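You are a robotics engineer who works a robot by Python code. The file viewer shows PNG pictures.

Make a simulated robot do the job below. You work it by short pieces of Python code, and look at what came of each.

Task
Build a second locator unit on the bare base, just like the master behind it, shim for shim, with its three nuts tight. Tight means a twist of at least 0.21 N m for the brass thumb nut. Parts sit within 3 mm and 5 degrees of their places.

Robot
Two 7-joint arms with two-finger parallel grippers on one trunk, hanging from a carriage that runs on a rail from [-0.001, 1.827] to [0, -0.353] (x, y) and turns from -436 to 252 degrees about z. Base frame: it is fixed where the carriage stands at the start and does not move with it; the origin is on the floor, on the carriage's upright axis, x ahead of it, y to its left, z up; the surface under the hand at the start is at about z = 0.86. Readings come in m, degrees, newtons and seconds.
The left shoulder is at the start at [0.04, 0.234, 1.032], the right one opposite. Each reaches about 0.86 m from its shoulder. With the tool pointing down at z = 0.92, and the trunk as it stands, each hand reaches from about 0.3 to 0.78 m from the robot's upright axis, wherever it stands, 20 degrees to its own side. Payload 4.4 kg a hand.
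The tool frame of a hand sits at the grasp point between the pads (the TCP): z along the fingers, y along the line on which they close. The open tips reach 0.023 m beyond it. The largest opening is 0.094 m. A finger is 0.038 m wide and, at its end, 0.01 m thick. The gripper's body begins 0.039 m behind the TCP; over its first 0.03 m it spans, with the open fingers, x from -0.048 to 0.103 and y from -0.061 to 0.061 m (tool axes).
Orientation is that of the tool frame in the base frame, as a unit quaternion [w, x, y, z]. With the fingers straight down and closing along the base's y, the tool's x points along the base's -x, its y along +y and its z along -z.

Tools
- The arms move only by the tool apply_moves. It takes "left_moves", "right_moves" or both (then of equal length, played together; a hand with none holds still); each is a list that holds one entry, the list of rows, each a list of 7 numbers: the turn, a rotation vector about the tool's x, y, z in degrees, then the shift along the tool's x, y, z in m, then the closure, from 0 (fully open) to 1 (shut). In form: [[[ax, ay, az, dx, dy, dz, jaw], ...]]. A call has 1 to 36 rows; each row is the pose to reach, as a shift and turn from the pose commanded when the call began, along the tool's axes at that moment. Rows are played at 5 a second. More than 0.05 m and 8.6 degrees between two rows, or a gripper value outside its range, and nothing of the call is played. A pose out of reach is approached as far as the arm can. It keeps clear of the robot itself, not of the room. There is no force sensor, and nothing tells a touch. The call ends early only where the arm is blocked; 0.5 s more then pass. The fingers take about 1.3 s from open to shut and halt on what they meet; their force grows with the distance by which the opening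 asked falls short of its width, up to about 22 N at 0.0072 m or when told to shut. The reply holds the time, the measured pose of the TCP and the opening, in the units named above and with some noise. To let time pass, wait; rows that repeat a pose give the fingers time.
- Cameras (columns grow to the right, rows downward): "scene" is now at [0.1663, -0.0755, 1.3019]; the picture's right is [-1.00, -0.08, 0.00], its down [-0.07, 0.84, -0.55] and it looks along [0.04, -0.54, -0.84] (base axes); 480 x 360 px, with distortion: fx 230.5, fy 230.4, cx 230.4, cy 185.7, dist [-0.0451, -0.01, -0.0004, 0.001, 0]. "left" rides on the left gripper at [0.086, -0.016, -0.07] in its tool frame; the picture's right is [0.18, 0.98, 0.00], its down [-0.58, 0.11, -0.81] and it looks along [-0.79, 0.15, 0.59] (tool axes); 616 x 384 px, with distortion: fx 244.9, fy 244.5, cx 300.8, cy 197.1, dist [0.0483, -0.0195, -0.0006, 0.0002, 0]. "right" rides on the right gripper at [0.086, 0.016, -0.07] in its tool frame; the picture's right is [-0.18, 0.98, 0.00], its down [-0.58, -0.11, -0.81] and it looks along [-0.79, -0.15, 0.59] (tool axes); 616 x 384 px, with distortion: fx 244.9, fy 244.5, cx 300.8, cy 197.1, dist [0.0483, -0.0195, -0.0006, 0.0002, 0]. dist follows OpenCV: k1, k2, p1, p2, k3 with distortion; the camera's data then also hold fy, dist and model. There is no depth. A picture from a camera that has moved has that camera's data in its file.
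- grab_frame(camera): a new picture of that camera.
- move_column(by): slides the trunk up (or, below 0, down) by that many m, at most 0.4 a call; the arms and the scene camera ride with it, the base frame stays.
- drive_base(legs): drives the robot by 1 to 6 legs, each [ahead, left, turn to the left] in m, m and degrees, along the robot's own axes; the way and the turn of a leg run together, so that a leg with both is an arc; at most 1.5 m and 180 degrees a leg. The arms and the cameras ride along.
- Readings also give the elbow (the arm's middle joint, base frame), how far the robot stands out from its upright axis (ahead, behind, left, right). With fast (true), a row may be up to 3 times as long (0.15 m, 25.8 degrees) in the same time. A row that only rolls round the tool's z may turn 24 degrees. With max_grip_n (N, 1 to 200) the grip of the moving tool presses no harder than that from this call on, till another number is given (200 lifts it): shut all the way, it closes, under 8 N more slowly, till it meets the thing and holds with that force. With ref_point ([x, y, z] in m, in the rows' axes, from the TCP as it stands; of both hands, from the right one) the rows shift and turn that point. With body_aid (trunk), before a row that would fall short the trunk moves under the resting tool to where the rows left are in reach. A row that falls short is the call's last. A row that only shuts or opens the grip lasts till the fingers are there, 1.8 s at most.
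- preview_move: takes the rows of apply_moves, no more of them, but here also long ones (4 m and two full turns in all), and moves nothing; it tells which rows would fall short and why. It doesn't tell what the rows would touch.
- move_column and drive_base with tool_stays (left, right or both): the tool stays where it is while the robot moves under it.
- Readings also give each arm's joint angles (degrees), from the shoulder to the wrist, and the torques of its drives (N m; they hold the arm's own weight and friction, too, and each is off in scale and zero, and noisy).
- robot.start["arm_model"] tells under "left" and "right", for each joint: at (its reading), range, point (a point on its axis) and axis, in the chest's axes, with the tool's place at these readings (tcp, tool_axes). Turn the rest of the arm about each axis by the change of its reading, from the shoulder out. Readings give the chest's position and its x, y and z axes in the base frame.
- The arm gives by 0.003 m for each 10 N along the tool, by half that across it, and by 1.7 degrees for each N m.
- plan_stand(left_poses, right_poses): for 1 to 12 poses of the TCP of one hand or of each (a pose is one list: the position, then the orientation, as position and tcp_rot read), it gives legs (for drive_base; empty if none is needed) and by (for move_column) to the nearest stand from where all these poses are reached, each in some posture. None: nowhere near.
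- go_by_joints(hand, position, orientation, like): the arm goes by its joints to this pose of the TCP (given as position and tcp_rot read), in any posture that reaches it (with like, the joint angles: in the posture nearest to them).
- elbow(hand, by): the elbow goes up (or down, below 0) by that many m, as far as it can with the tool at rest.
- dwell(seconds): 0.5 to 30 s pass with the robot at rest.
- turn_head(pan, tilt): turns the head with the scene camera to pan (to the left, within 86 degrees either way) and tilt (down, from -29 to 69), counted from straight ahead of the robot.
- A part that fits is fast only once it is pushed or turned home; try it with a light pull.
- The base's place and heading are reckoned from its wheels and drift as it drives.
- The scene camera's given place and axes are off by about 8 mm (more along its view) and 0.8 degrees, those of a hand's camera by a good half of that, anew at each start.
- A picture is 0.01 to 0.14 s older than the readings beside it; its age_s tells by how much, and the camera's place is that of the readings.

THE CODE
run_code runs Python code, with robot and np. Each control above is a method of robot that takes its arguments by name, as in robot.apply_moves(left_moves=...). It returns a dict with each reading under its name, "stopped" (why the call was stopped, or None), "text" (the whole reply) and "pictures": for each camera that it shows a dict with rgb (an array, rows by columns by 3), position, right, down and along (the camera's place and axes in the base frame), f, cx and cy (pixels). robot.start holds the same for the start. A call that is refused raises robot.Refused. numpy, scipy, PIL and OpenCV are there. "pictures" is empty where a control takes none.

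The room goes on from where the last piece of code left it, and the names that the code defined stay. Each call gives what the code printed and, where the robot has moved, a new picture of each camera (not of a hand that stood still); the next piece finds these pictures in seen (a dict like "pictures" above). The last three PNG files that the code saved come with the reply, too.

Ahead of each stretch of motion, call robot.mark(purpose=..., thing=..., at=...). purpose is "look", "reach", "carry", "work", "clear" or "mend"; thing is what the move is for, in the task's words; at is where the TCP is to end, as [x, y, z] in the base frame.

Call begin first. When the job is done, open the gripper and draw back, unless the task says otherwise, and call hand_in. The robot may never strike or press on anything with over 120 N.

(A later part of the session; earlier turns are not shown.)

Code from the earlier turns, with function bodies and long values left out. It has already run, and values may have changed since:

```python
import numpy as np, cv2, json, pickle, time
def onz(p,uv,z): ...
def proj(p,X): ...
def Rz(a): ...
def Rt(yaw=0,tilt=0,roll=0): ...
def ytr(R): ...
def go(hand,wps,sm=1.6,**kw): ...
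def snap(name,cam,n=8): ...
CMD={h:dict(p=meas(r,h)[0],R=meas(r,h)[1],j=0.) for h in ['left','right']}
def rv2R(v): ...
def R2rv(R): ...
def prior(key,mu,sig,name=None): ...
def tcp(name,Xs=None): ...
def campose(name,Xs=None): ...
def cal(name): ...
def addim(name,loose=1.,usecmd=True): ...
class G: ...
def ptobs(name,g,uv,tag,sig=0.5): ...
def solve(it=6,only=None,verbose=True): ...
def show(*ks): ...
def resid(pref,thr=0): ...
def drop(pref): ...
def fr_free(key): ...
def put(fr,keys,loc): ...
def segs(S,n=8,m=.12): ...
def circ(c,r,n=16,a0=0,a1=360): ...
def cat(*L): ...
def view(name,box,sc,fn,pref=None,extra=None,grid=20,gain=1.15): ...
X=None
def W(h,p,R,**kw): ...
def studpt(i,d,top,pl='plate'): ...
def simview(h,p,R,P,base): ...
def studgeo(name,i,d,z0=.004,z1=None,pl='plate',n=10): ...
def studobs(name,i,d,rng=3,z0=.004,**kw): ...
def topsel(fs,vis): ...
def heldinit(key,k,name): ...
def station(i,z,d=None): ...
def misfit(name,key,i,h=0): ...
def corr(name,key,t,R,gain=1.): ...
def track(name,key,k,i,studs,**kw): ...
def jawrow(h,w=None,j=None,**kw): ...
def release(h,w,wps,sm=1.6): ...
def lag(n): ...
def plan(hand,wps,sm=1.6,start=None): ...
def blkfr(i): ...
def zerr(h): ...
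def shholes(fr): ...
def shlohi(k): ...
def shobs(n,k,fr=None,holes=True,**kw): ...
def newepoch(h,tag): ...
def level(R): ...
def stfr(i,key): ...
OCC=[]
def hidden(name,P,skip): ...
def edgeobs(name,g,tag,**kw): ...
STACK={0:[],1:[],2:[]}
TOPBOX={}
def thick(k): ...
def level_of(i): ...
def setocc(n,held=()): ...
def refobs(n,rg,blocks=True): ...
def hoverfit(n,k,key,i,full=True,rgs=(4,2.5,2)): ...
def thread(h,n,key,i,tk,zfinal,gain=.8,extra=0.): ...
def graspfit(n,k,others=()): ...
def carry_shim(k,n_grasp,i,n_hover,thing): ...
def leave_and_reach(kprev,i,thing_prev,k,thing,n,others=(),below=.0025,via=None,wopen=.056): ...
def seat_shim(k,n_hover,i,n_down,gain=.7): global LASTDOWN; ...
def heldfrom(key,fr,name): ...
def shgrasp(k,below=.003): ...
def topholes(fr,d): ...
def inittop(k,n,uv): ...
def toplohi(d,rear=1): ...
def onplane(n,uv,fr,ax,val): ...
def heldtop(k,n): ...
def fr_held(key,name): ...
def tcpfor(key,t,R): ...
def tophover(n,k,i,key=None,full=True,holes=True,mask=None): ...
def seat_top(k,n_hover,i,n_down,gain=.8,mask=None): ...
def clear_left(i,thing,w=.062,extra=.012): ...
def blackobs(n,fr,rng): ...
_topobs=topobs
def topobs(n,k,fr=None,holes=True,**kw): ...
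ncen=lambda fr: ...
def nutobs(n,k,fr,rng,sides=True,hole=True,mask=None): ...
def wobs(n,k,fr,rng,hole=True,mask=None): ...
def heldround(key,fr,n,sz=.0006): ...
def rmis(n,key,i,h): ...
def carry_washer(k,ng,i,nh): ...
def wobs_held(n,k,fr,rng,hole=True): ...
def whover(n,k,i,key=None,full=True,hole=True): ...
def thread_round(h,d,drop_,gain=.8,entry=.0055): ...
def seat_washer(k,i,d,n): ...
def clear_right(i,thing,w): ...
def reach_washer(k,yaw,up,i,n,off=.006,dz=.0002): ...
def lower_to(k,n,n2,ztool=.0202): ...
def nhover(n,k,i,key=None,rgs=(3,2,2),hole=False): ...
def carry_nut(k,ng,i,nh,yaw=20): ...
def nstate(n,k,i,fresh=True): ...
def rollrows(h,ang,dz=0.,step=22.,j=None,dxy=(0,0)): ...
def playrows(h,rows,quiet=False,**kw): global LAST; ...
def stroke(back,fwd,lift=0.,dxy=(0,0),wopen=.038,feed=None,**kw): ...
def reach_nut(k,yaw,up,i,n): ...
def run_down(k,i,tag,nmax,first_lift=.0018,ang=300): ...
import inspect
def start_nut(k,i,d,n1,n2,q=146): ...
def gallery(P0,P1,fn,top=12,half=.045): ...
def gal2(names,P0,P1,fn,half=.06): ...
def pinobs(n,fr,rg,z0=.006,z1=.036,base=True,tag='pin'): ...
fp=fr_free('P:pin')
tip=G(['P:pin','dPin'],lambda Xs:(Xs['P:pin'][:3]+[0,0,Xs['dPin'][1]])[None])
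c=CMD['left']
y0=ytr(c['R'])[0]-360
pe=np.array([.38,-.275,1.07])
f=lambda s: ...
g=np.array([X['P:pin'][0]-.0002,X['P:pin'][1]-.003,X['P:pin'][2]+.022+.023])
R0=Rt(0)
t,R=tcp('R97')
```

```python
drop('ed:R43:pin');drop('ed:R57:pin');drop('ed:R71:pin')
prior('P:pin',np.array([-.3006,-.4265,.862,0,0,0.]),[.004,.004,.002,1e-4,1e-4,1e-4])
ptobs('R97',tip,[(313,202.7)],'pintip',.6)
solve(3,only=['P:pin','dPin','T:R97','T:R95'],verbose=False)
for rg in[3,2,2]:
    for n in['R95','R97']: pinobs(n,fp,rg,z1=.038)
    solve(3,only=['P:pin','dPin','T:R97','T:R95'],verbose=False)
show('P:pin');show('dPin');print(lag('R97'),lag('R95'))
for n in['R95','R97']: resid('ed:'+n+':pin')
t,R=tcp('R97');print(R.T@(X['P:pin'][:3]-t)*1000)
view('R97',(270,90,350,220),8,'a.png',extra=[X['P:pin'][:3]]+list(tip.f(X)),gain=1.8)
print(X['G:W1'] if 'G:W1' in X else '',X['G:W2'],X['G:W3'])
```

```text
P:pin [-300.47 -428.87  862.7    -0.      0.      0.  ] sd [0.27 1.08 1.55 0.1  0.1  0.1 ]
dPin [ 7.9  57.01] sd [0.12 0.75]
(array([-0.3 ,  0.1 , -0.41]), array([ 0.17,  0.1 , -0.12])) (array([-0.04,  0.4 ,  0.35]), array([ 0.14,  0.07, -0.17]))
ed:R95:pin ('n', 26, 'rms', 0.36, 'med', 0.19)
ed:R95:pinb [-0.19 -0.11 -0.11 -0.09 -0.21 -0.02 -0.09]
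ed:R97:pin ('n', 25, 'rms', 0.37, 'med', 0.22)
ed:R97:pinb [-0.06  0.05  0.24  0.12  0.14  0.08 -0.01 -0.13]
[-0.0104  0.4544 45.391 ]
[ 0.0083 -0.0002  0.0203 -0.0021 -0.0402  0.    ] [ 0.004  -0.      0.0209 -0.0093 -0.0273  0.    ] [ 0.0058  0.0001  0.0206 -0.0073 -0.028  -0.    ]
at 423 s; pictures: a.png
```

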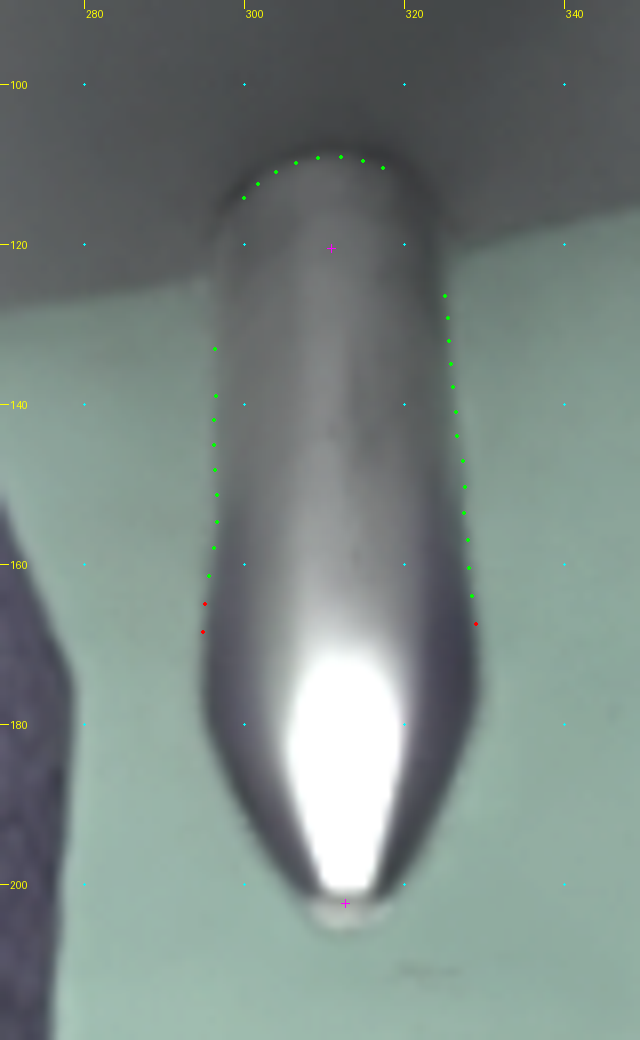

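```python
r=jawrow('right',j=1.,max_grip_n=200)
snap('R98','right',16);addim('R98')
view('R98',(250,70,380,230),6,'a.png',gain=1.8)
print(TOPBOX,STACK,level_of(0))
```

```text
right t 424.3 stop None p [-0.3015 -0.4297  0.908 ] err mm [ 0.2 -0.3 -0.4] ytr [-0.16 -0.16  0.16] rerr [0.11 0.05 0.11] w 0.0152
  q [78.4, 42.6, -104.9, 82.0, 84.2, -66.6, 40.7] tau [21.83, 2.02, 6.87, 0.47, 0.0, 0.01, -0.04] chest [0.0013, 0.1351, 1.2722]
NOTE ["right joints allow a turn about the tool's z of: [130.0, -210.0]"]
{0: [([-0.066, -0.02, 0.065], [-0.036, 0.02, 0.081])], 2: [([-0.055, -0.02, 0.045], [-0.036, 0.02, 0.108])], 1: [([-0.062, -0.02, 0.03], [-0.035, 0.02, 0.073])]} {0: ['Y1', 'Rb', 'holder', 'W1'], 1: ['Rf', 'Y2', 'Bb', 'black', 'W3'], 2: ['Bf', 'Y3', 'orange', 'W2']} 0.08251123508229279
at 424 s; pictures: scene, right, a.png
```

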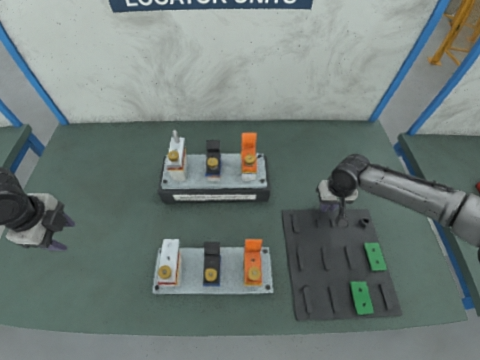

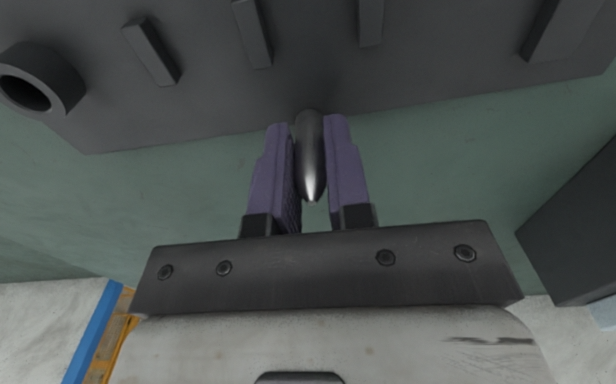

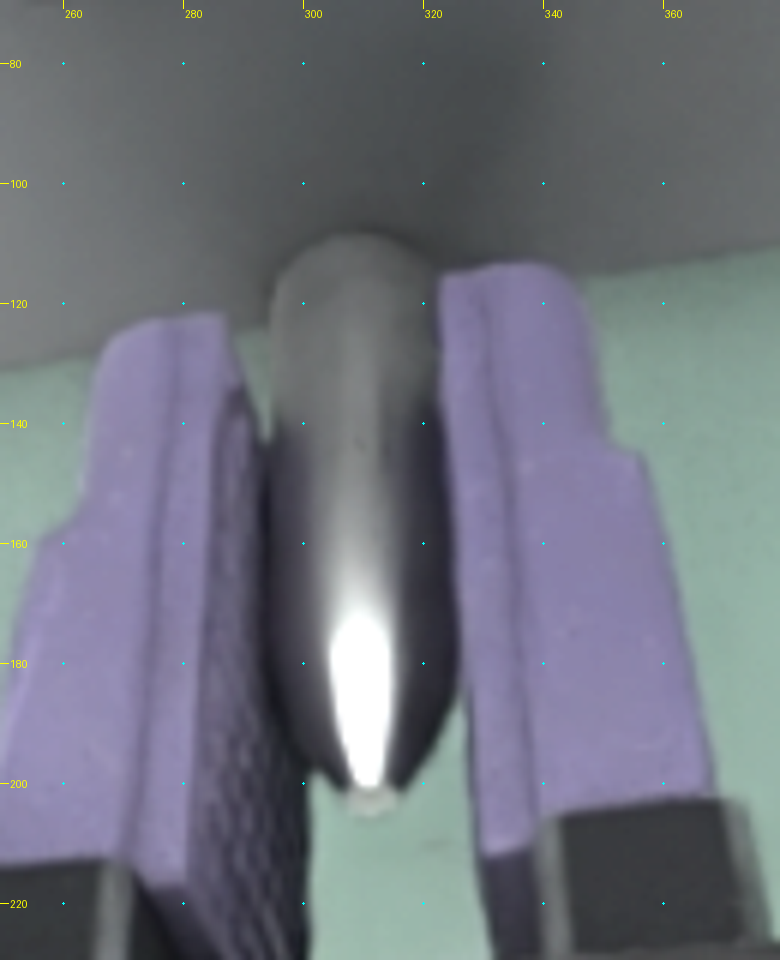

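```python
heldround('G:pin',fp,'R97');prior('G:pin',X['G:pin'].copy(),[.0015,.0004,.0015,.006,.012,1e-4]);print(X['G:pin'])
t,R=station(0,level_of(0)-.002);hole=t+R@np.array([-X['dH'][4],0,0]);print(hole)
pT,RT=tcpfor('G:pin',hole+[0,0,.005],fp.f(X)[1]);print(pT,ytr(RT))
c=CMD['right'];print(ytr(c['R']))
```

```text
[-0.      0.      0.0454 -0.0017 -0.003   0.    ]
[ 0.1556 -0.2821  0.9605]
[ 0.1555 -0.2822  1.0109] [-90.0002  -0.1734   0.0996]
[-0.0528 -0.1134  0.0487]
at 424 s; pictures: none, as the robot has not moved
```

```python
pT,RT=tcpfor('G:pin',hole+[0,0,.005],Rz(90));print(pT,ytr(RT));assert abs(ytr(RT)[0])<1
c=CMD['right']
wp=[dict(p=c['p']+[0,0,.035],v=.025),dict(p=[-.24,-.40,1.02],v=.04),dict(p=[-.12,-.345,1.058],v=.045),dict(p=[.07,-.295,1.055],R=RT,v=.045),W('right',pT+[0,0,.022],RT,v=.028),W('right',pT,RT,v=.01)]
robot.mark(purpose="carry",thing="locating pin",at=(pT-[0,0,.018]).tolist())
go('right',wp)
snap('R99','right',24);addim('R99');snap('L99','left',24);addim('L99')
view('R99',(220,0,400,220),5,'a.png',extra=[hole],gain=1.2)
view('L99',(235,195,325,255),12,'b.png',extra=[hole])
```

```text
[ 0.1557 -0.2822  1.0109] [-0.0002 -0.1735  0.0996]
right t 428.4 stop None p [ 0.1553 -0.2829  1.0118] err mm [0.5 0.2 1.1] ytr [-0.16 -0.16  0.16] rerr [ 0.01 -0.12  0.11] w 0.0152
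  q [86.8, -7.0, -101.2, 86.6, 87.6, -79.1, 93.1] tau [20.65, -0.26, 7.92, 1.24, -0.02, 0.14, -0.01] chest [0.0002, 0.1359, 1.2631]
NOTE ["right joints allow a turn about the tool's z of: [80.0, -260.0]"]
at 428 s; pictures: scene, right, a.png, b.png
```

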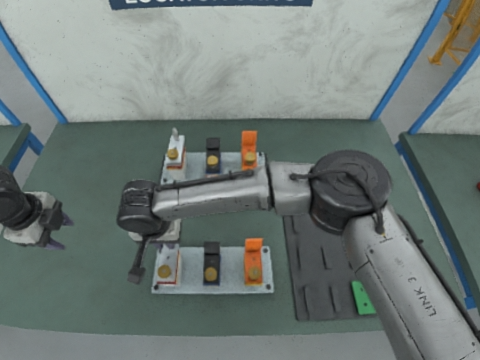

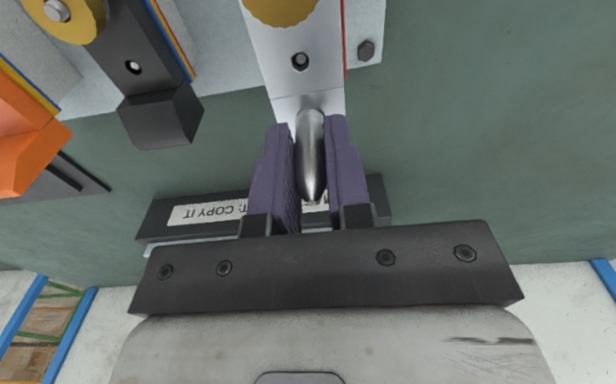

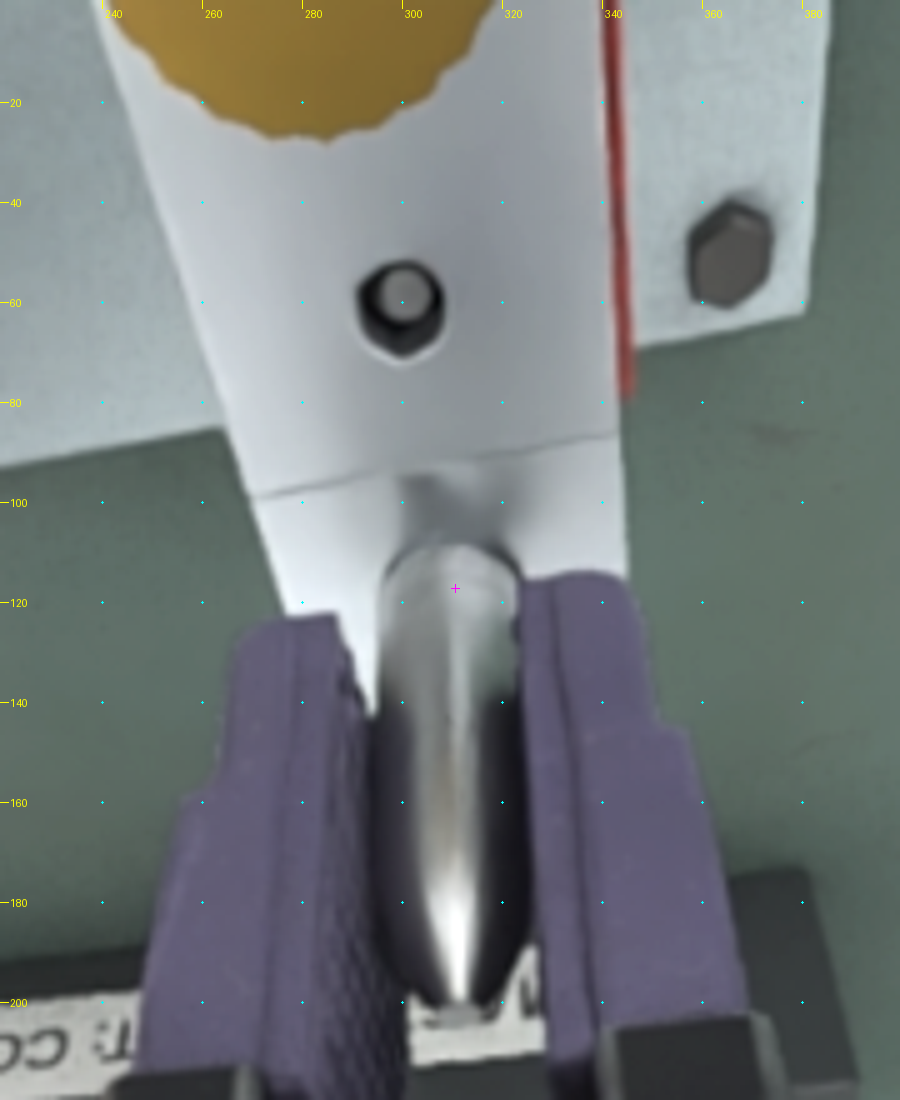

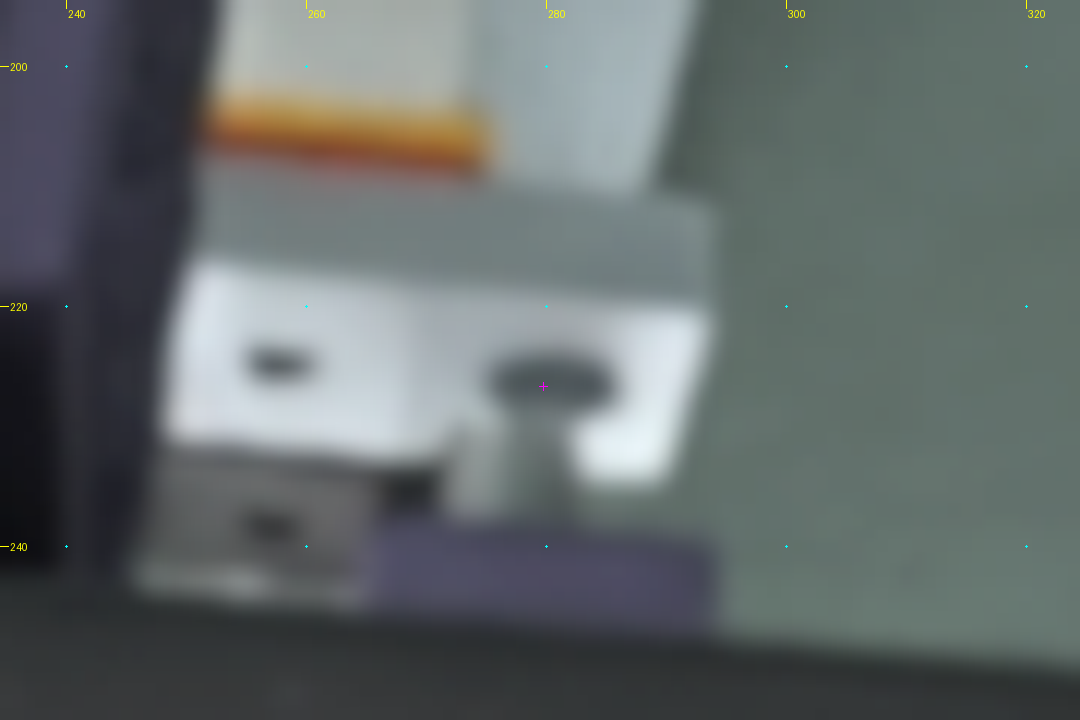

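```python
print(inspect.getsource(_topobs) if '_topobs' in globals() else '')
view('R99',(280,90,340,140),16,'a.png',gain=1.0)
gallery(hole,hole+[0,0,.001],'b.png',top=12,half=.03)
```

```text
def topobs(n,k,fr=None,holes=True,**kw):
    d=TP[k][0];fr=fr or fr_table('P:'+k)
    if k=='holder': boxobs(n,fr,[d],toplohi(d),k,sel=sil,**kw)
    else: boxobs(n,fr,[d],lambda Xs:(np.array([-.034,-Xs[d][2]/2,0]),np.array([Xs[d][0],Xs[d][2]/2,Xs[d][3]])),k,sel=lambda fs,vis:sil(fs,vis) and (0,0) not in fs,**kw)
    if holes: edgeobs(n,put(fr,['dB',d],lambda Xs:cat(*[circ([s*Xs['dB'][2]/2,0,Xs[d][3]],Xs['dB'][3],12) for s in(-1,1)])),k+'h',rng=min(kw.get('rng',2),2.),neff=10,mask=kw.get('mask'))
at 428 s; pictures: a.png, b.png
```

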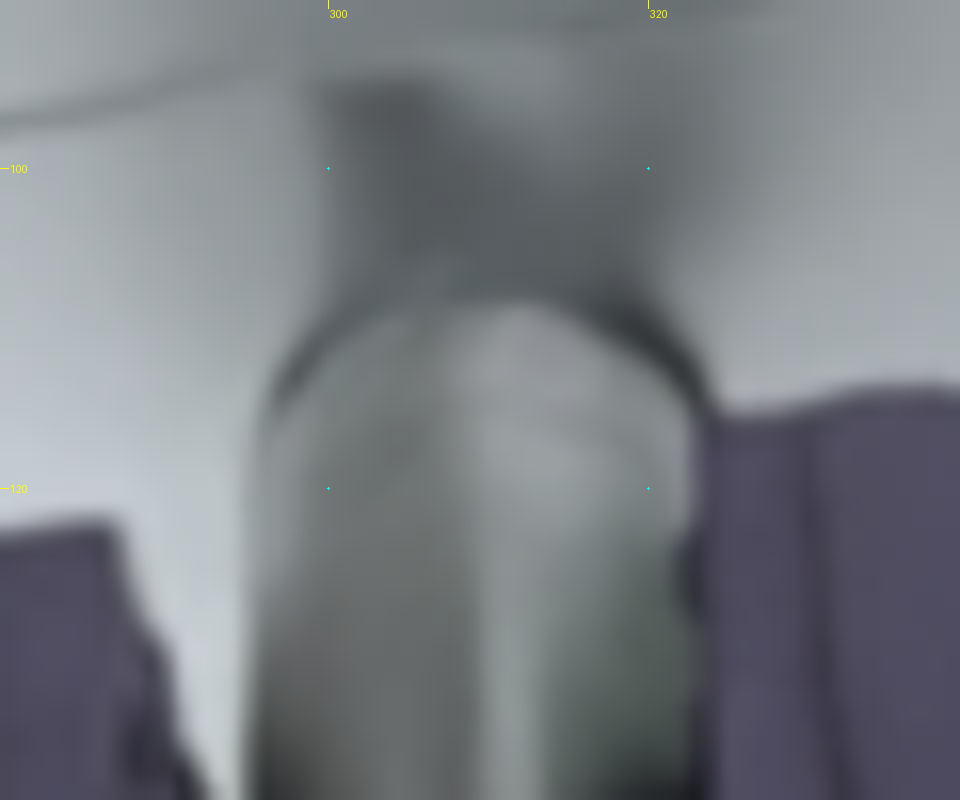

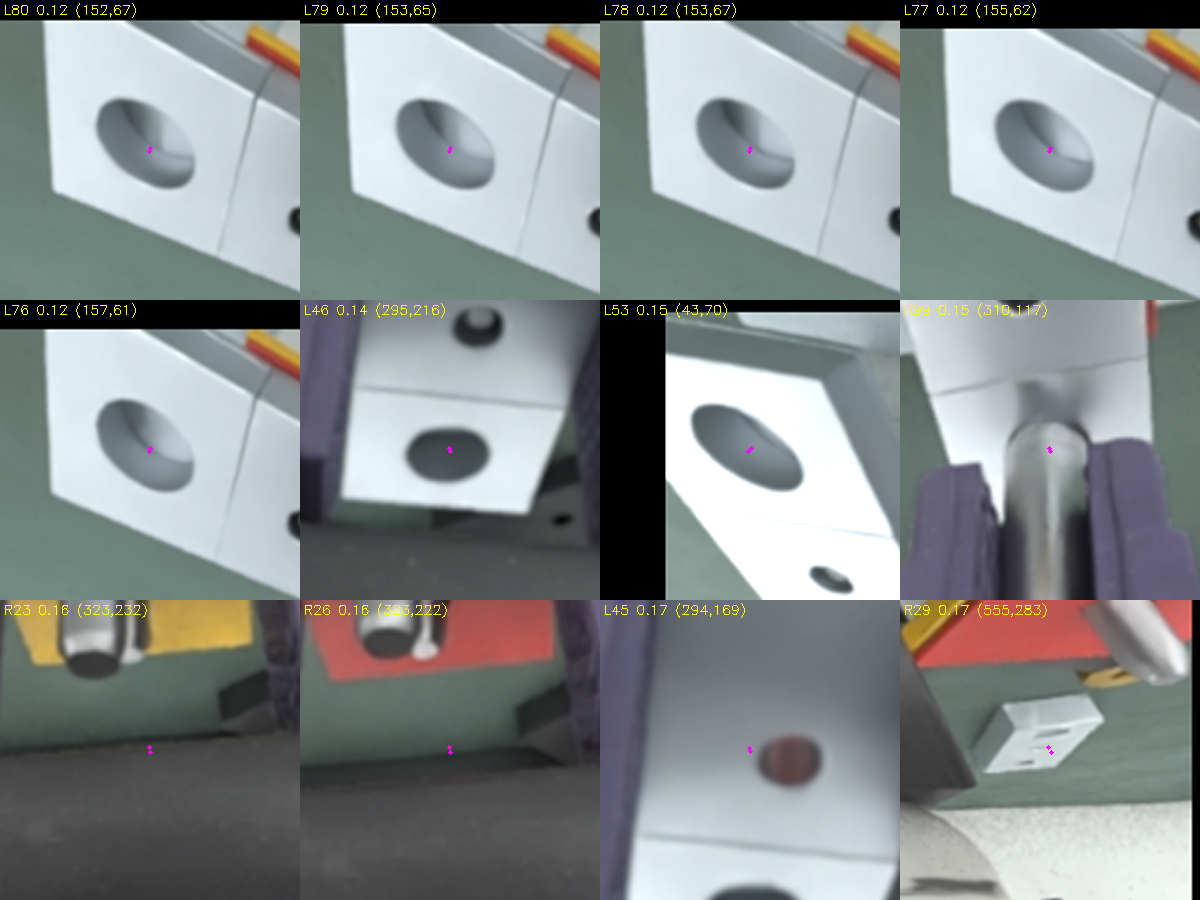

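```python
t,R=station(0,level_of(0)-.002-X['dH'][3])
X['Q:hold']=np.r_[t,R2rv(R)];prior('Q:hold',X['Q:hold'].copy(),[.001,.001,.001,.003,.003,.02]);fh=fr_free('Q:hold')
print(np.round(fh.f(X)[1],3),X['Q:hold'])
def holdobs(n,rg,big=True,arc=(0,360),edges=True,dowel=True):
    if edges:
        def loc(Xs):
            f,b,w,h=Xs['dH'][:4];return cat(segs([[[-b,s*w/2,h],[-.005,s*w/2,h]] for s in(-1,1)],16,.04),segs([[[-b,-w/2,h],[-b,w/2,h]]],10,.08))
        edgeobs(n,put(fh,['dH'],loc),'hold',rng=rg,neff=12)
    if dowel: edgeobs(n,put(fh,['dH','dB'],lambda Xs:cat(circ([-Xs['dB'][2]/2,0,Xs['dH'][3]],Xs['dB'][3],12))),'holdd',rng=min(rg,2),neff=6)
    if big: edgeobs(n,put(fh,['dH'],lambda Xs:cat(circ([-Xs['dH'][4],0,Xs['dH'][3]],Xs['dH'][5],24,*arc))),'holdB',rng=rg,neff=10)
OCC.clear()
for rg in[4,3,2]:
    for n in['L80','L79','L96']: holdobs(n,rg,dowel=(n!='L96'))
    setocc('R99');OCC[:]=[o for o in OCC if o[0]=='finger'];holdobs('R99',rg,big=False);OCC.clear()
    solve(3,only=['Q:hold','dH','T:R99','T:L96','T:L80','T:L79'],verbose=False)
show('Q:hold');show('dH');print(lag('R99'),lag('L96'))
for n in['L80','L79','L96','R99']: resid('ed:'+n+':hold')
hc=lambda Xs:fh.f(Xs)[0]+fh.f(Xs)[1]@np.array([-Xs['dH'][4],0,Xs['dH'][3]]);print(hc(X))
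view('R99',(220,0,400,220),5,'a.png',extra=[hc(X)])
view('L80',(60,0,260,150),5,'b.png',extra=[hc(X)])
view('L96',(235,195,325,255),12,'c.png',extra=[hc(X)])
```

```text
[[ 1.     0.     0.   ]
 [ 0.    -0.001 -1.   ]
 [ 0.     1.    -0.001]] [ 0.1556 -0.2324  0.9451  0.      0.      1.5721]
Q:hold [ 156.62 -232.62  946.47   -1.17   -0.51 1619.42] sd [0.53 0.35 0.72 2.77 2.86 6.71]
dH [35.88 65.79 39.75 15.41 49.75  8.81] sd [0.03 0.09 0.06 0.07 0.51 1.93]
(array([-0.25,  0.8 ,  0.34]), array([ 0.05,  0.01, -0.2 ])) (array([ 0.33, -0.01, -0.24]), array([0.01, 0.15, 0.11]))
ed:L96:hold [-1.2  -1.35 -1.49  0.83  0.55  0.27  0.06  0.75 -0.08 -0.47]
ed:L96:holdB [ 0.04  0.13  0.13  0.04 -0.76 -0.94 -0.96  1.02  0.97  0.76]
ed:R99:hold [-0.83  0.33  1.53  0.31 -0.32  1.25 -0.11 -0.28 -0.2 ]
[ 0.1068 -0.2479  0.9457]
at 428 s; pictures: a.png, b.png, c.png
```

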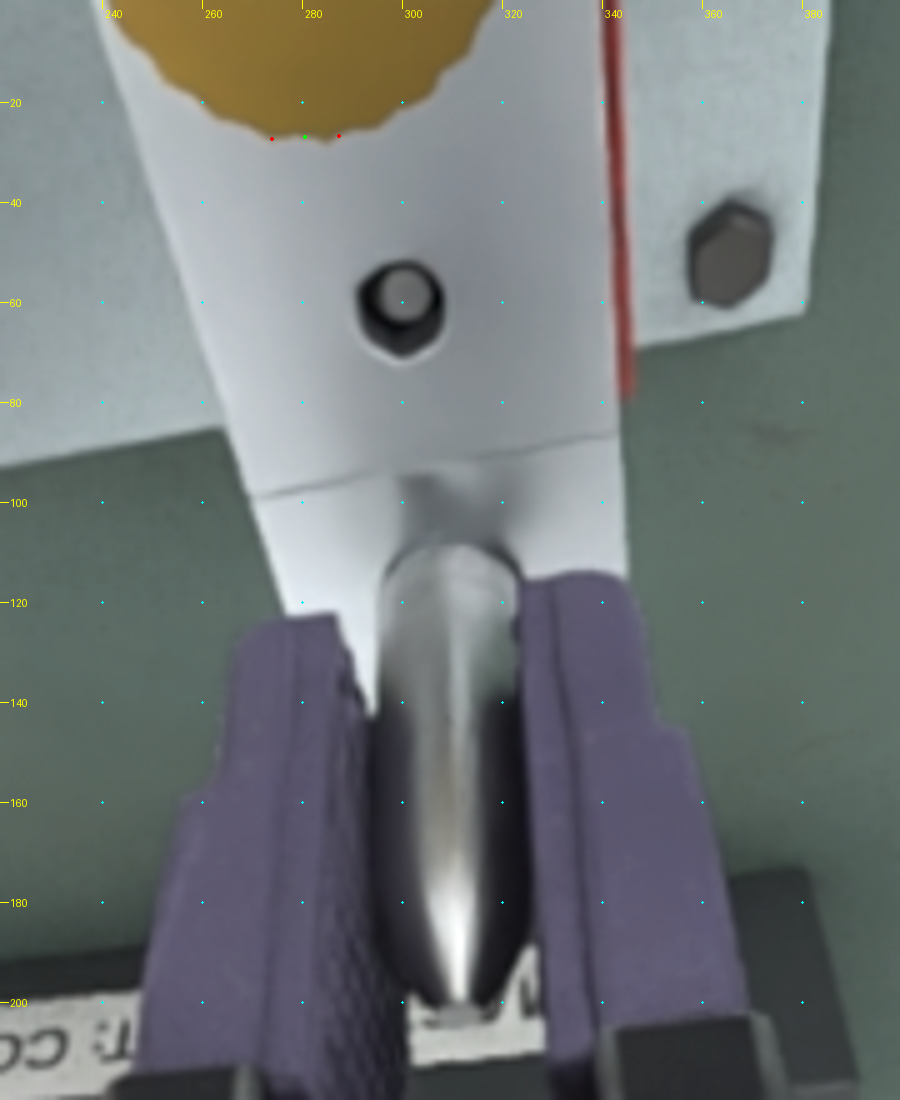

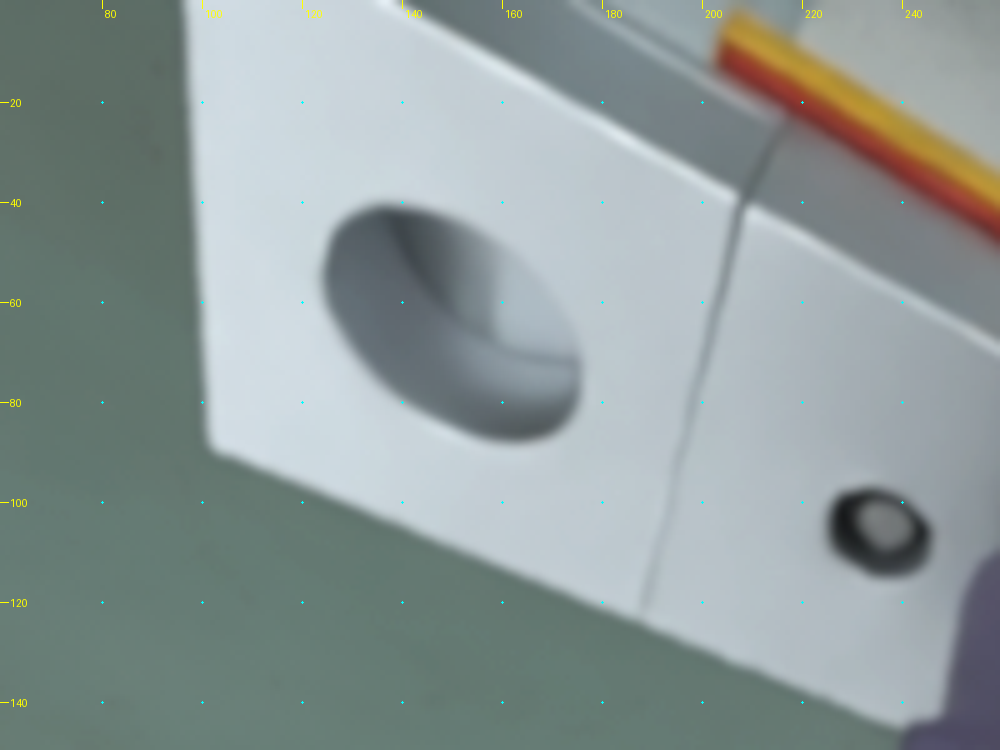

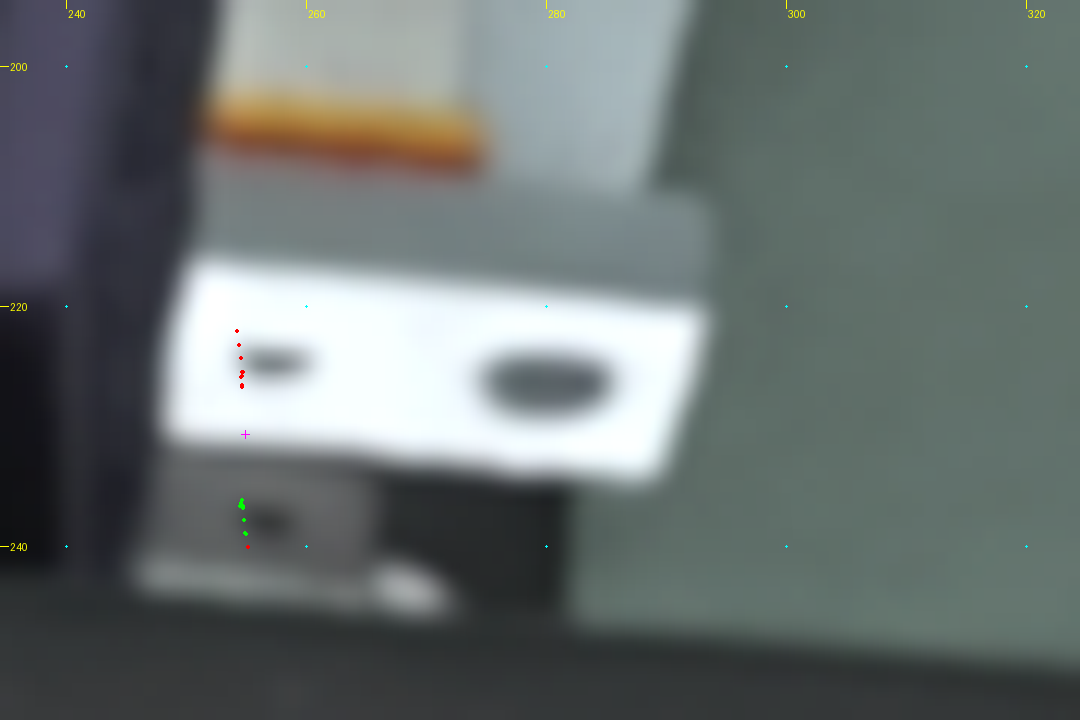

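```python
for n in['L80','L79','L96','R99']: drop('ed:'+n+':hold')
X['dH'][4:6]=[.0498,.0085]
t,R=station(0,level_of(0)-.002-X['dH'][3])
X['Q:hold']=np.r_[t,R2rv(R)[2],0,0];prior('Q:hold',X['Q:hold'].copy(),[.001,.001,.001,.02,.003,.003])
fh=G(['Q:hold'],lambda Xs:(Xs['Q:hold'][:3],rv2R(np.r_[Xs['Q:hold'][4:6],0])@rv2R(np.array([0,0,Xs['Q:hold'][3]]))))
solve(2,only=['T:R99','T:L96','T:L80','T:L79'],verbose=False)
for rg in[4,3,2]:
    for n in['L80','L79','L96']: holdobs(n,rg,dowel=False)
    setocc('R99');OCC[:]=[o for o in OCC if o[0]=='finger'];holdobs('R99',rg,big=False,dowel=False);OCC.clear()
    solve(3,only=['Q:hold','dH','T:R99','T:L96','T:L80','T:L79'],verbose=False)
show('Q:hold');show('dH');print(lag('R99'),lag('L96'))
for n in['L80','L79','L96','R99']: resid('ed:'+n+':hold')
print(hc(X))
view('R99',(220,0,400,220),5,'a.png',extra=[hc(X)])
view('L80',(60,0,260,150),5,'b.png',extra=[hc(X)])
view('L96',(235,195,325,255),12,'c.png',extra=[hc(X)])
```

```text
Q:hold [ 155.47 -232.36  946.26 1569.67   -2.44    0.2 ] sd [0.23 0.26 0.27 2.5  2.52 2.5 ]
dH [35.88 65.79 39.75 15.41 49.97  8.51] sd [0.03 0.09 0.05 0.07 0.12 0.04]
(array([-0.24,  0.43,  0.26]), array([ 0.03,  0.01, -0.17])) (array([ 0.4,  0.4, -0.3]), array([0.06, 0.14, 0.01]))
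ed:L80:hold ('n', 36, 'rms', 0.17, 'med', 0.08)
ed:L80:holdB ('n', 23, 'rms', 0.24, 'med', 0.17)
ed:L79:hold ('n', 36, 'rms', 0.14, 'med', 0.1)
ed:L79:holdB ('n', 24, 'rms', 0.35, 'med', 0.13)
ed:L96:hold ('n', 41, 'rms', 0.17, 'med', 0.11)
ed:L96:holdB ('n', 24, 'rms', 0.28, 'med', 0.13)
ed:R99:hold ('n', 23, 'rms', 0.3, 'med', 0.19)
[ 0.1554 -0.2823  0.9618]
at 428 s; pictures: a.png, b.png, c.png
```

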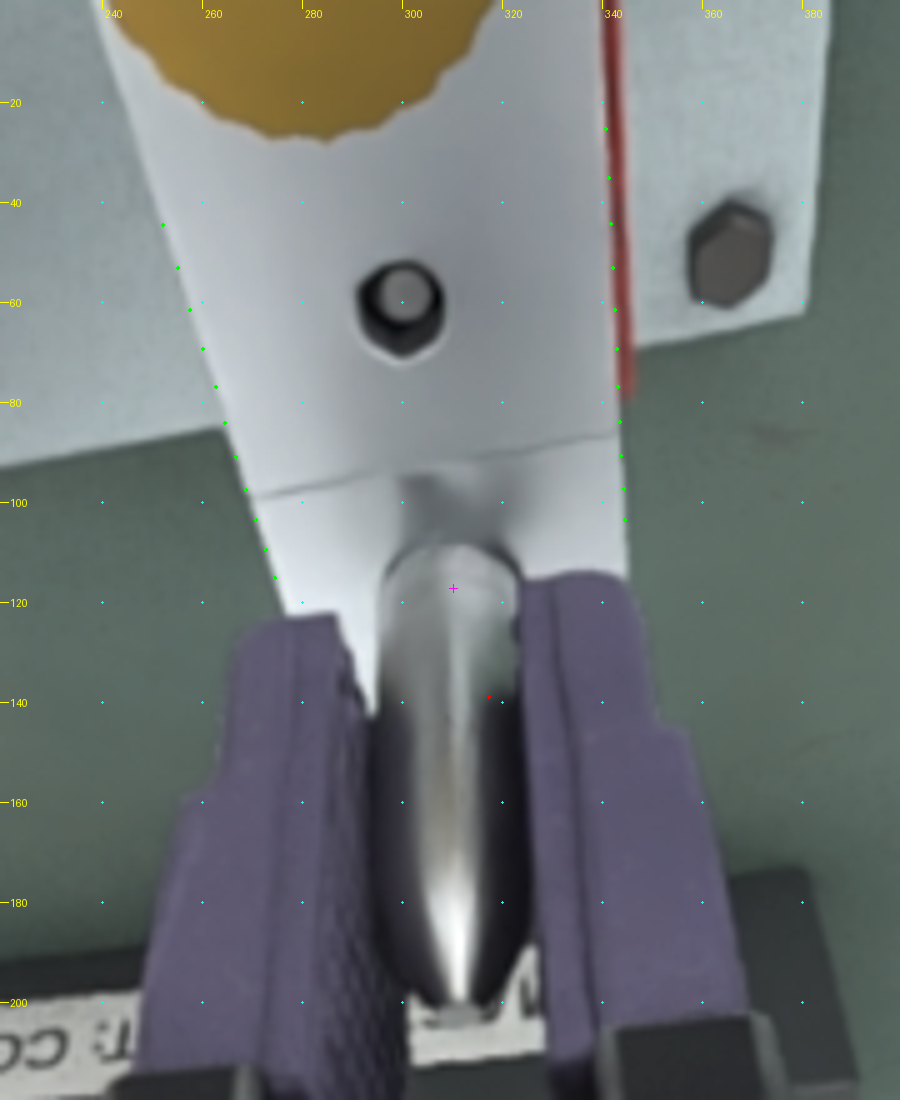

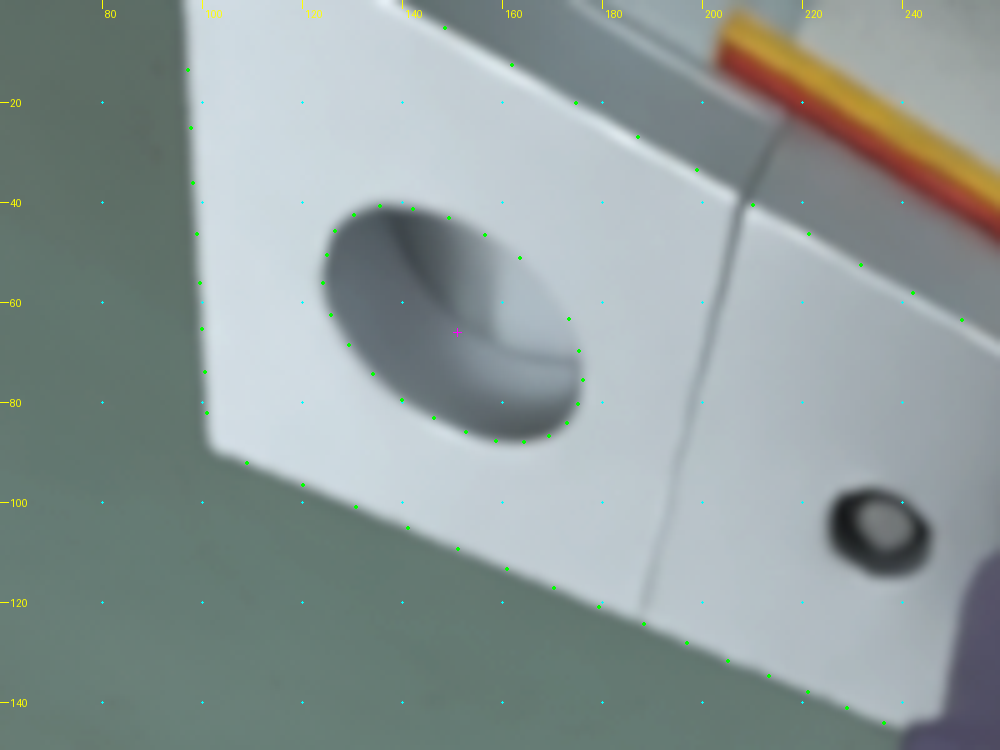

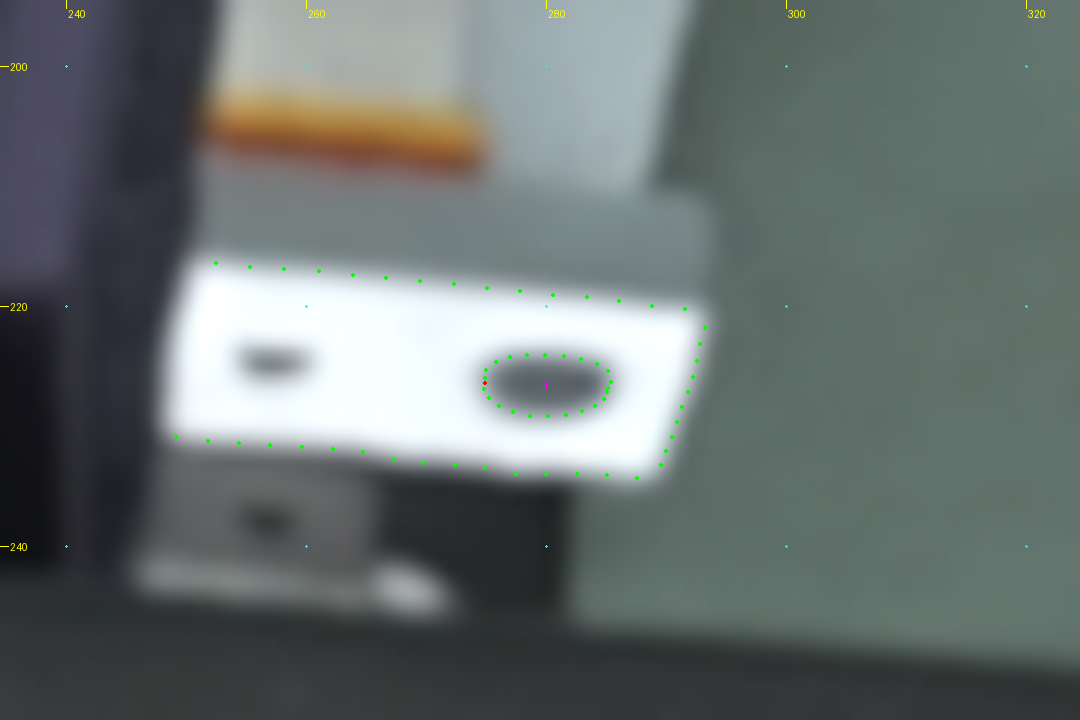

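```python
from scipy.ndimage import map_coordinates,gaussian_filter
def darkline(n,x0,ys,cols):
    g=gaussian_filter(cal(n)['rgb'].astype(float).mean(2),.6);out=[]
    for u,v0 in zip(cols,ys):
        vs=np.arange(v0-3,v0+3.01,.1);p=map_coordinates(g,[vs,np.full_like(vs,u)],order=3);p=p-np.linspace(p[0],p[-1],len(p));out.append((u,vs[p.argmin()]))
    return out
t,R=fh.f(X);ztop=hc(X)[2]
sl_=darkline('R99',0,[98.5,97.5,96,94.8,89,87.8,87],[273,279,286,291,326,333,339])
for uv in sl_: print('R99 seam',np.round(uv,1),(R.T@(onz(cal('R99'),uv,ztop)-t)*1000).round(2))
g=gaussian_filter(cal('L80')['rgb'].astype(float).mean(2),.6)
for v,u0 in [(50,204.5),(70,200),(90,195),(110,191)]:
    us=np.arange(u0-3,u0+3.01,.1);p=map_coordinates(g,[np.full_like(us,v),us],order=3);p=p-np.linspace(p[0],p[-1],len(p));uv=(us[p.argmin()],v)
    print('L80 seam',np.round(uv,1),(R.T@(onz(cal('L80'),uv,ztop)-t)*1000).round(2))
for n,uv in[('R99',(299.7,61)),('L80',(235.5,106))]: print(n,'dowel hole',(R.T@(onz(cal(n),uv,ztop)-t)*1000).round(2))
for uv in [(146,61),(152,66),(160,70),(170,72)]:
    print([ (dz,round(float(np.linalg.norm((onz(cal('L80'),uv,ztop-dz/1000)-hc(X))[:2])*1000),1)) for dz in(10,11,12,13,14)])
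```

```text
R99 seam [273.   98.8] [-34.76  18.04  15.44]
R99 seam [279.   97.5] [-34.61  14.63  15.45]
R99 seam [286.   96.1] [-34.5   10.72  15.45]
R99 seam [291.   94.7] [-34.21   7.89  15.45]
R99 seam [326.   89.3] [-34.66 -10.8   15.45]
R99 seam [333.   87.7] [-34.47 -14.46  15.45]
R99 seam [339.   86.9] [-34.63 -17.54  15.45]
L80 seam [205.5  50. ] [-34.18  15.99  15.45]
L80 seam [200.8  70. ] [-34.08   8.04  15.45]
L80 seam [195.7  90. ] [-34.09  -1.1   15.45]
L80 seam [191. 110.] [-33.94 -11.55  15.45]
R99 dowel hole [-18.28   0.01  15.49]
L80 dowel hole [-18.23   0.22  15.49]
[(10, 7.5), (11, 8.2), (12, 9.0), (13, 9.7), (14, 10.5)]
[(10, 7.3), (11, 8.1), (12, 8.8), (13, 9.6), (14, 10.3)]
[(10, 7.0), (11, 7.7), (12, 8.4), (13, 9.1), (14, 9.9)]
[(10, 7.1), (11, 7.6), (12, 8.1), (13, 8.7), (14, 9.2)]
at 428 s; pictures: none, as the robot has not moved
```

```python
def seamobs(n,guess=None):
    t,R=fh.f(X);h=X['dH'][3];ys=[.017,.014,.011,-.012,-.015,-.0175];c=cal(n)
    uv=np.array([np.ravel(proj(c,t+R@np.array([-.03405,y,h]))) for y in ys]);m=darkline(n,0,uv[:,1],uv[:,0])
    loc=[[-.03405,(R.T@(onz(c,q,hc(X)[2])-t))[1],h] for q in m]
    ptobs(n,put(fh,[],lambda Xs:np.array(loc)),m,'seam',.5)
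def pinfit(nr,nl,key='G:pin',z1=.018,zl=(.002,.012),base=True):
    fr=fr_held(key,nr)
    for rg in[3,2,2]:
        setocc(nr);OCC[:]=[o for o in OCC if o[0]=='finger']
        edgeobs(nr,put(fh,['dH'],lambda Xs:cat(segs([[[-.045,s*Xs['dH'][2]/2,Xs['dH'][3]],[-.005,s*Xs['dH'][2]/2,Xs['dH'][3]]] for s in(-1,1)],14,.04))),'hold',rng=rg,neff=12)
        seamobs(nr);pinobs(nr,fr,min(rg,2),z0=.004,z1=z1,base=base);OCC.clear()
        holdobs(nl,rg,big=False,dowel=False)
        edgeobs(nl,put(fh,['dH'],lambda Xs:cat(circ([-Xs['dH'][4],0,Xs['dH'][3]],Xs['dH'][5],16,-195,15))),'holdB',rng=2,neff=8)
        pinobs(nl,fr,rg,z0=zl[0],z1=zl[1],base=False)
        solve(3,only=['T:'+nr,'T:'+nl,key],verbose=False)
    show(key);t,R=fr.f(X);d=t-hc(X);print('pin bottom - hole centre (mm)',(d*1000).round(2),'tilt',np.degrees(R[:2,2]).round(2),'lag',lag(nr));resid('ed:'+nr);resid('ed:'+nl)
    view(nr,(250,60,370,215),6,'a.png',extra=[hc(X),t]);view(nl,(255,205,305,250),20,'b.png',extra=[hc(X),t]);return d
prior('G:pin',np.array([.0005,0,.045,-.0017,-.003,0]),[.002,.0005,.002,.006,.012,1e-4])
gtip=lambda key,n:put(fr_held(key,n),['dPin'],lambda Xs:np.array([[0,0,Xs['dPin'][1]]]))
ptobs('R99',gtip('G:pin','R99'),[(311.3,202.6)],'pintip',.6)
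d=pinfit('R99','L99')
```

```text
G:pin [  2.08  -0.16  43.24   2.56 -13.06   0.  ] sd [0.3  0.12 0.48 4.08 8.93 0.1 ]
pin bottom - hole centre (mm) [-0.18  3.17  6.02] tilt [0.26 0.53] lag (array([-0.25,  0.88,  0.19]), array([ 0.04,  0.01, -0.17]))
ed:R99:hold ('n', 28, 'rms', 0.23, 'med', 0.16)
ed:R99:pin [ 0.23  0.15  0.09 -0.02 -0.11 -0.12 -0.1  -0.08 -0.04 -0.  ]
ed:R99:pinb [-0.48 -0.44 -0.08 -0.35 -0.76  0.24  0.05 -0.29  1.56]
ed:L99:hold ('n', 38, 'rms', 0.25, 'med', 0.16)
ed:L99:holdB ('n', 16, 'rms', 0.34, 'med', 0.18)
ed:L99:pin ('n', 19, 'rms', 0.78, 'med', 0.35)
at 428 s; pictures: a.png, b.png
```

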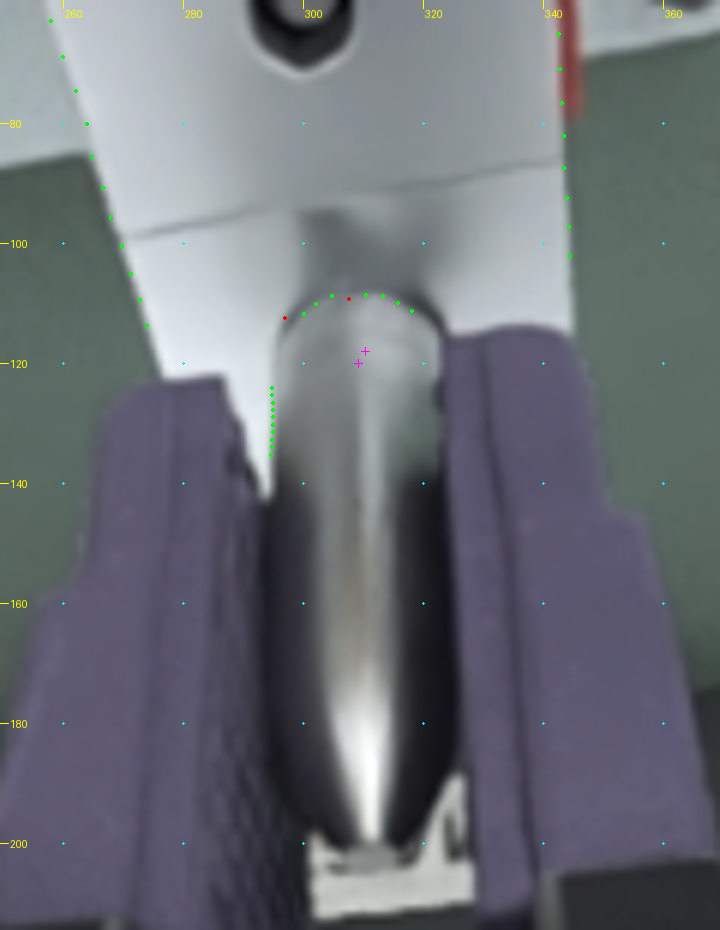

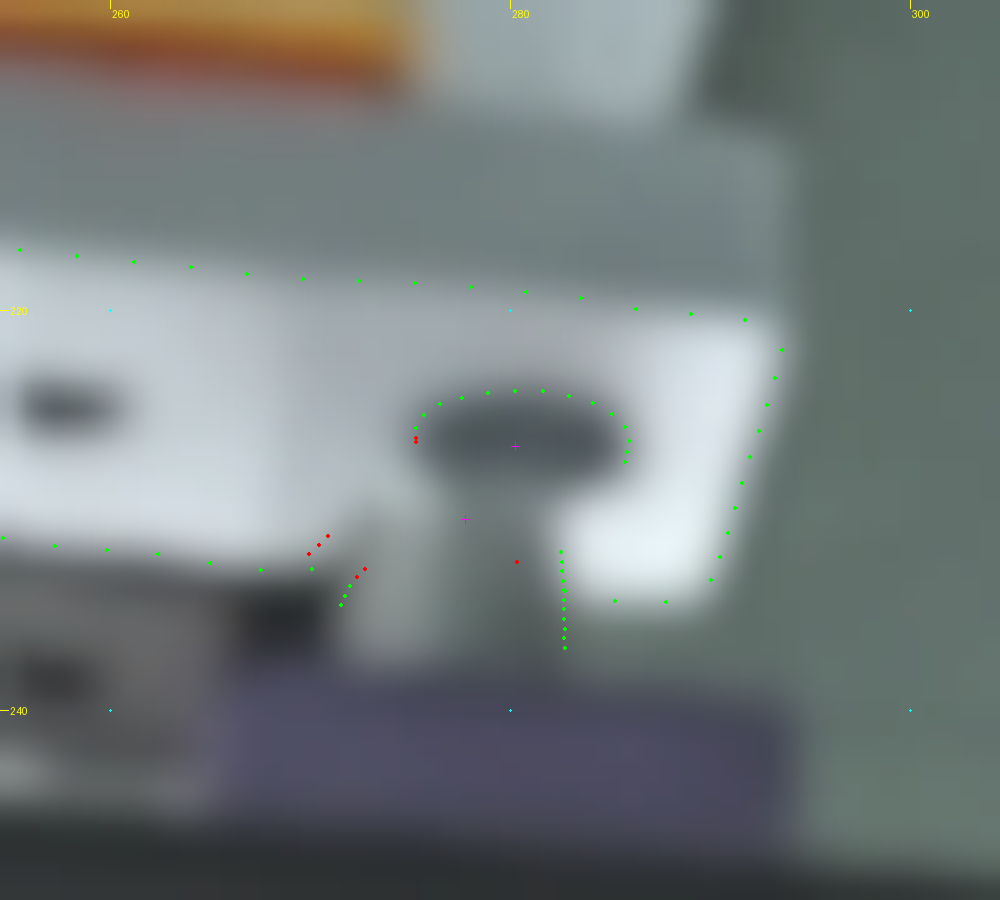

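```python
c=CMD['right']
go('right',[dict(p=c['p']+np.array([.00015,-.0031,-.0038]),v=.003)],sm=.6)
snap('R100','right',24);addim('R100');snap('L100','left',24);addim('L100')
ptobs('R100',gtip('G:pin','R100'),[(311.3,202.6)],'pintip',.6)
d=pinfit('R100','L100',zl=(.005,.013))
```

```text
right t 429.4 stop None p [ 0.1552 -0.2864  1.0076] err mm [ 0.2 -0.2  0.7] ytr [-0.16 -0.16  0.16] rerr [ 0.01 -0.12  0.11] w 0.0152
  q [86.3, -7.1, -101.4, 85.8, 87.3, -78.9, 92.4] tau [20.76, -1.31, 7.95, 0.38, -0.1, 0.07, -0.06] chest [0.0, 0.136, 1.263]
NOTE ["right joints allow a turn about the tool's z of: [80.0, -260.0]"]
G:pin [  2.08  -0.22  43.2    4.84 -16.73   0.  ] sd [0.18 0.08 0.31 3.27 6.94 0.1 ]
pin bottom - hole centre (mm) [-0.85 -0.69  1.64] tilt [0.41 0.75] lag (array([-1.  ,  0.14, -0.43]), array([ 0.03,  0.03, -0.13]))
ed:R100:hold ('n', 28, 'rms', 0.18, 'med', 0.13)
ed:R100:pin [ 0.3   0.26  0.2   0.11  0.05  0.04 -0.   -0.02 -0.01 -0.02]
ed:R100:pinb [-0.2  -0.29 -0.15 -0.17  0.04  0.3   0.14  0.06 -0.31]
ed:L100:hold ('n', 40, 'rms', 0.56, 'med', 0.22)
ed:L100:holdB ('n', 16, 'rms', 0.24, 'med', 0.24)
ed:L100:pin ('n', 15, 'rms', 0.6, 'med', 0.06)
at 429 s; pictures: scene, right, a.png, b.png
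```

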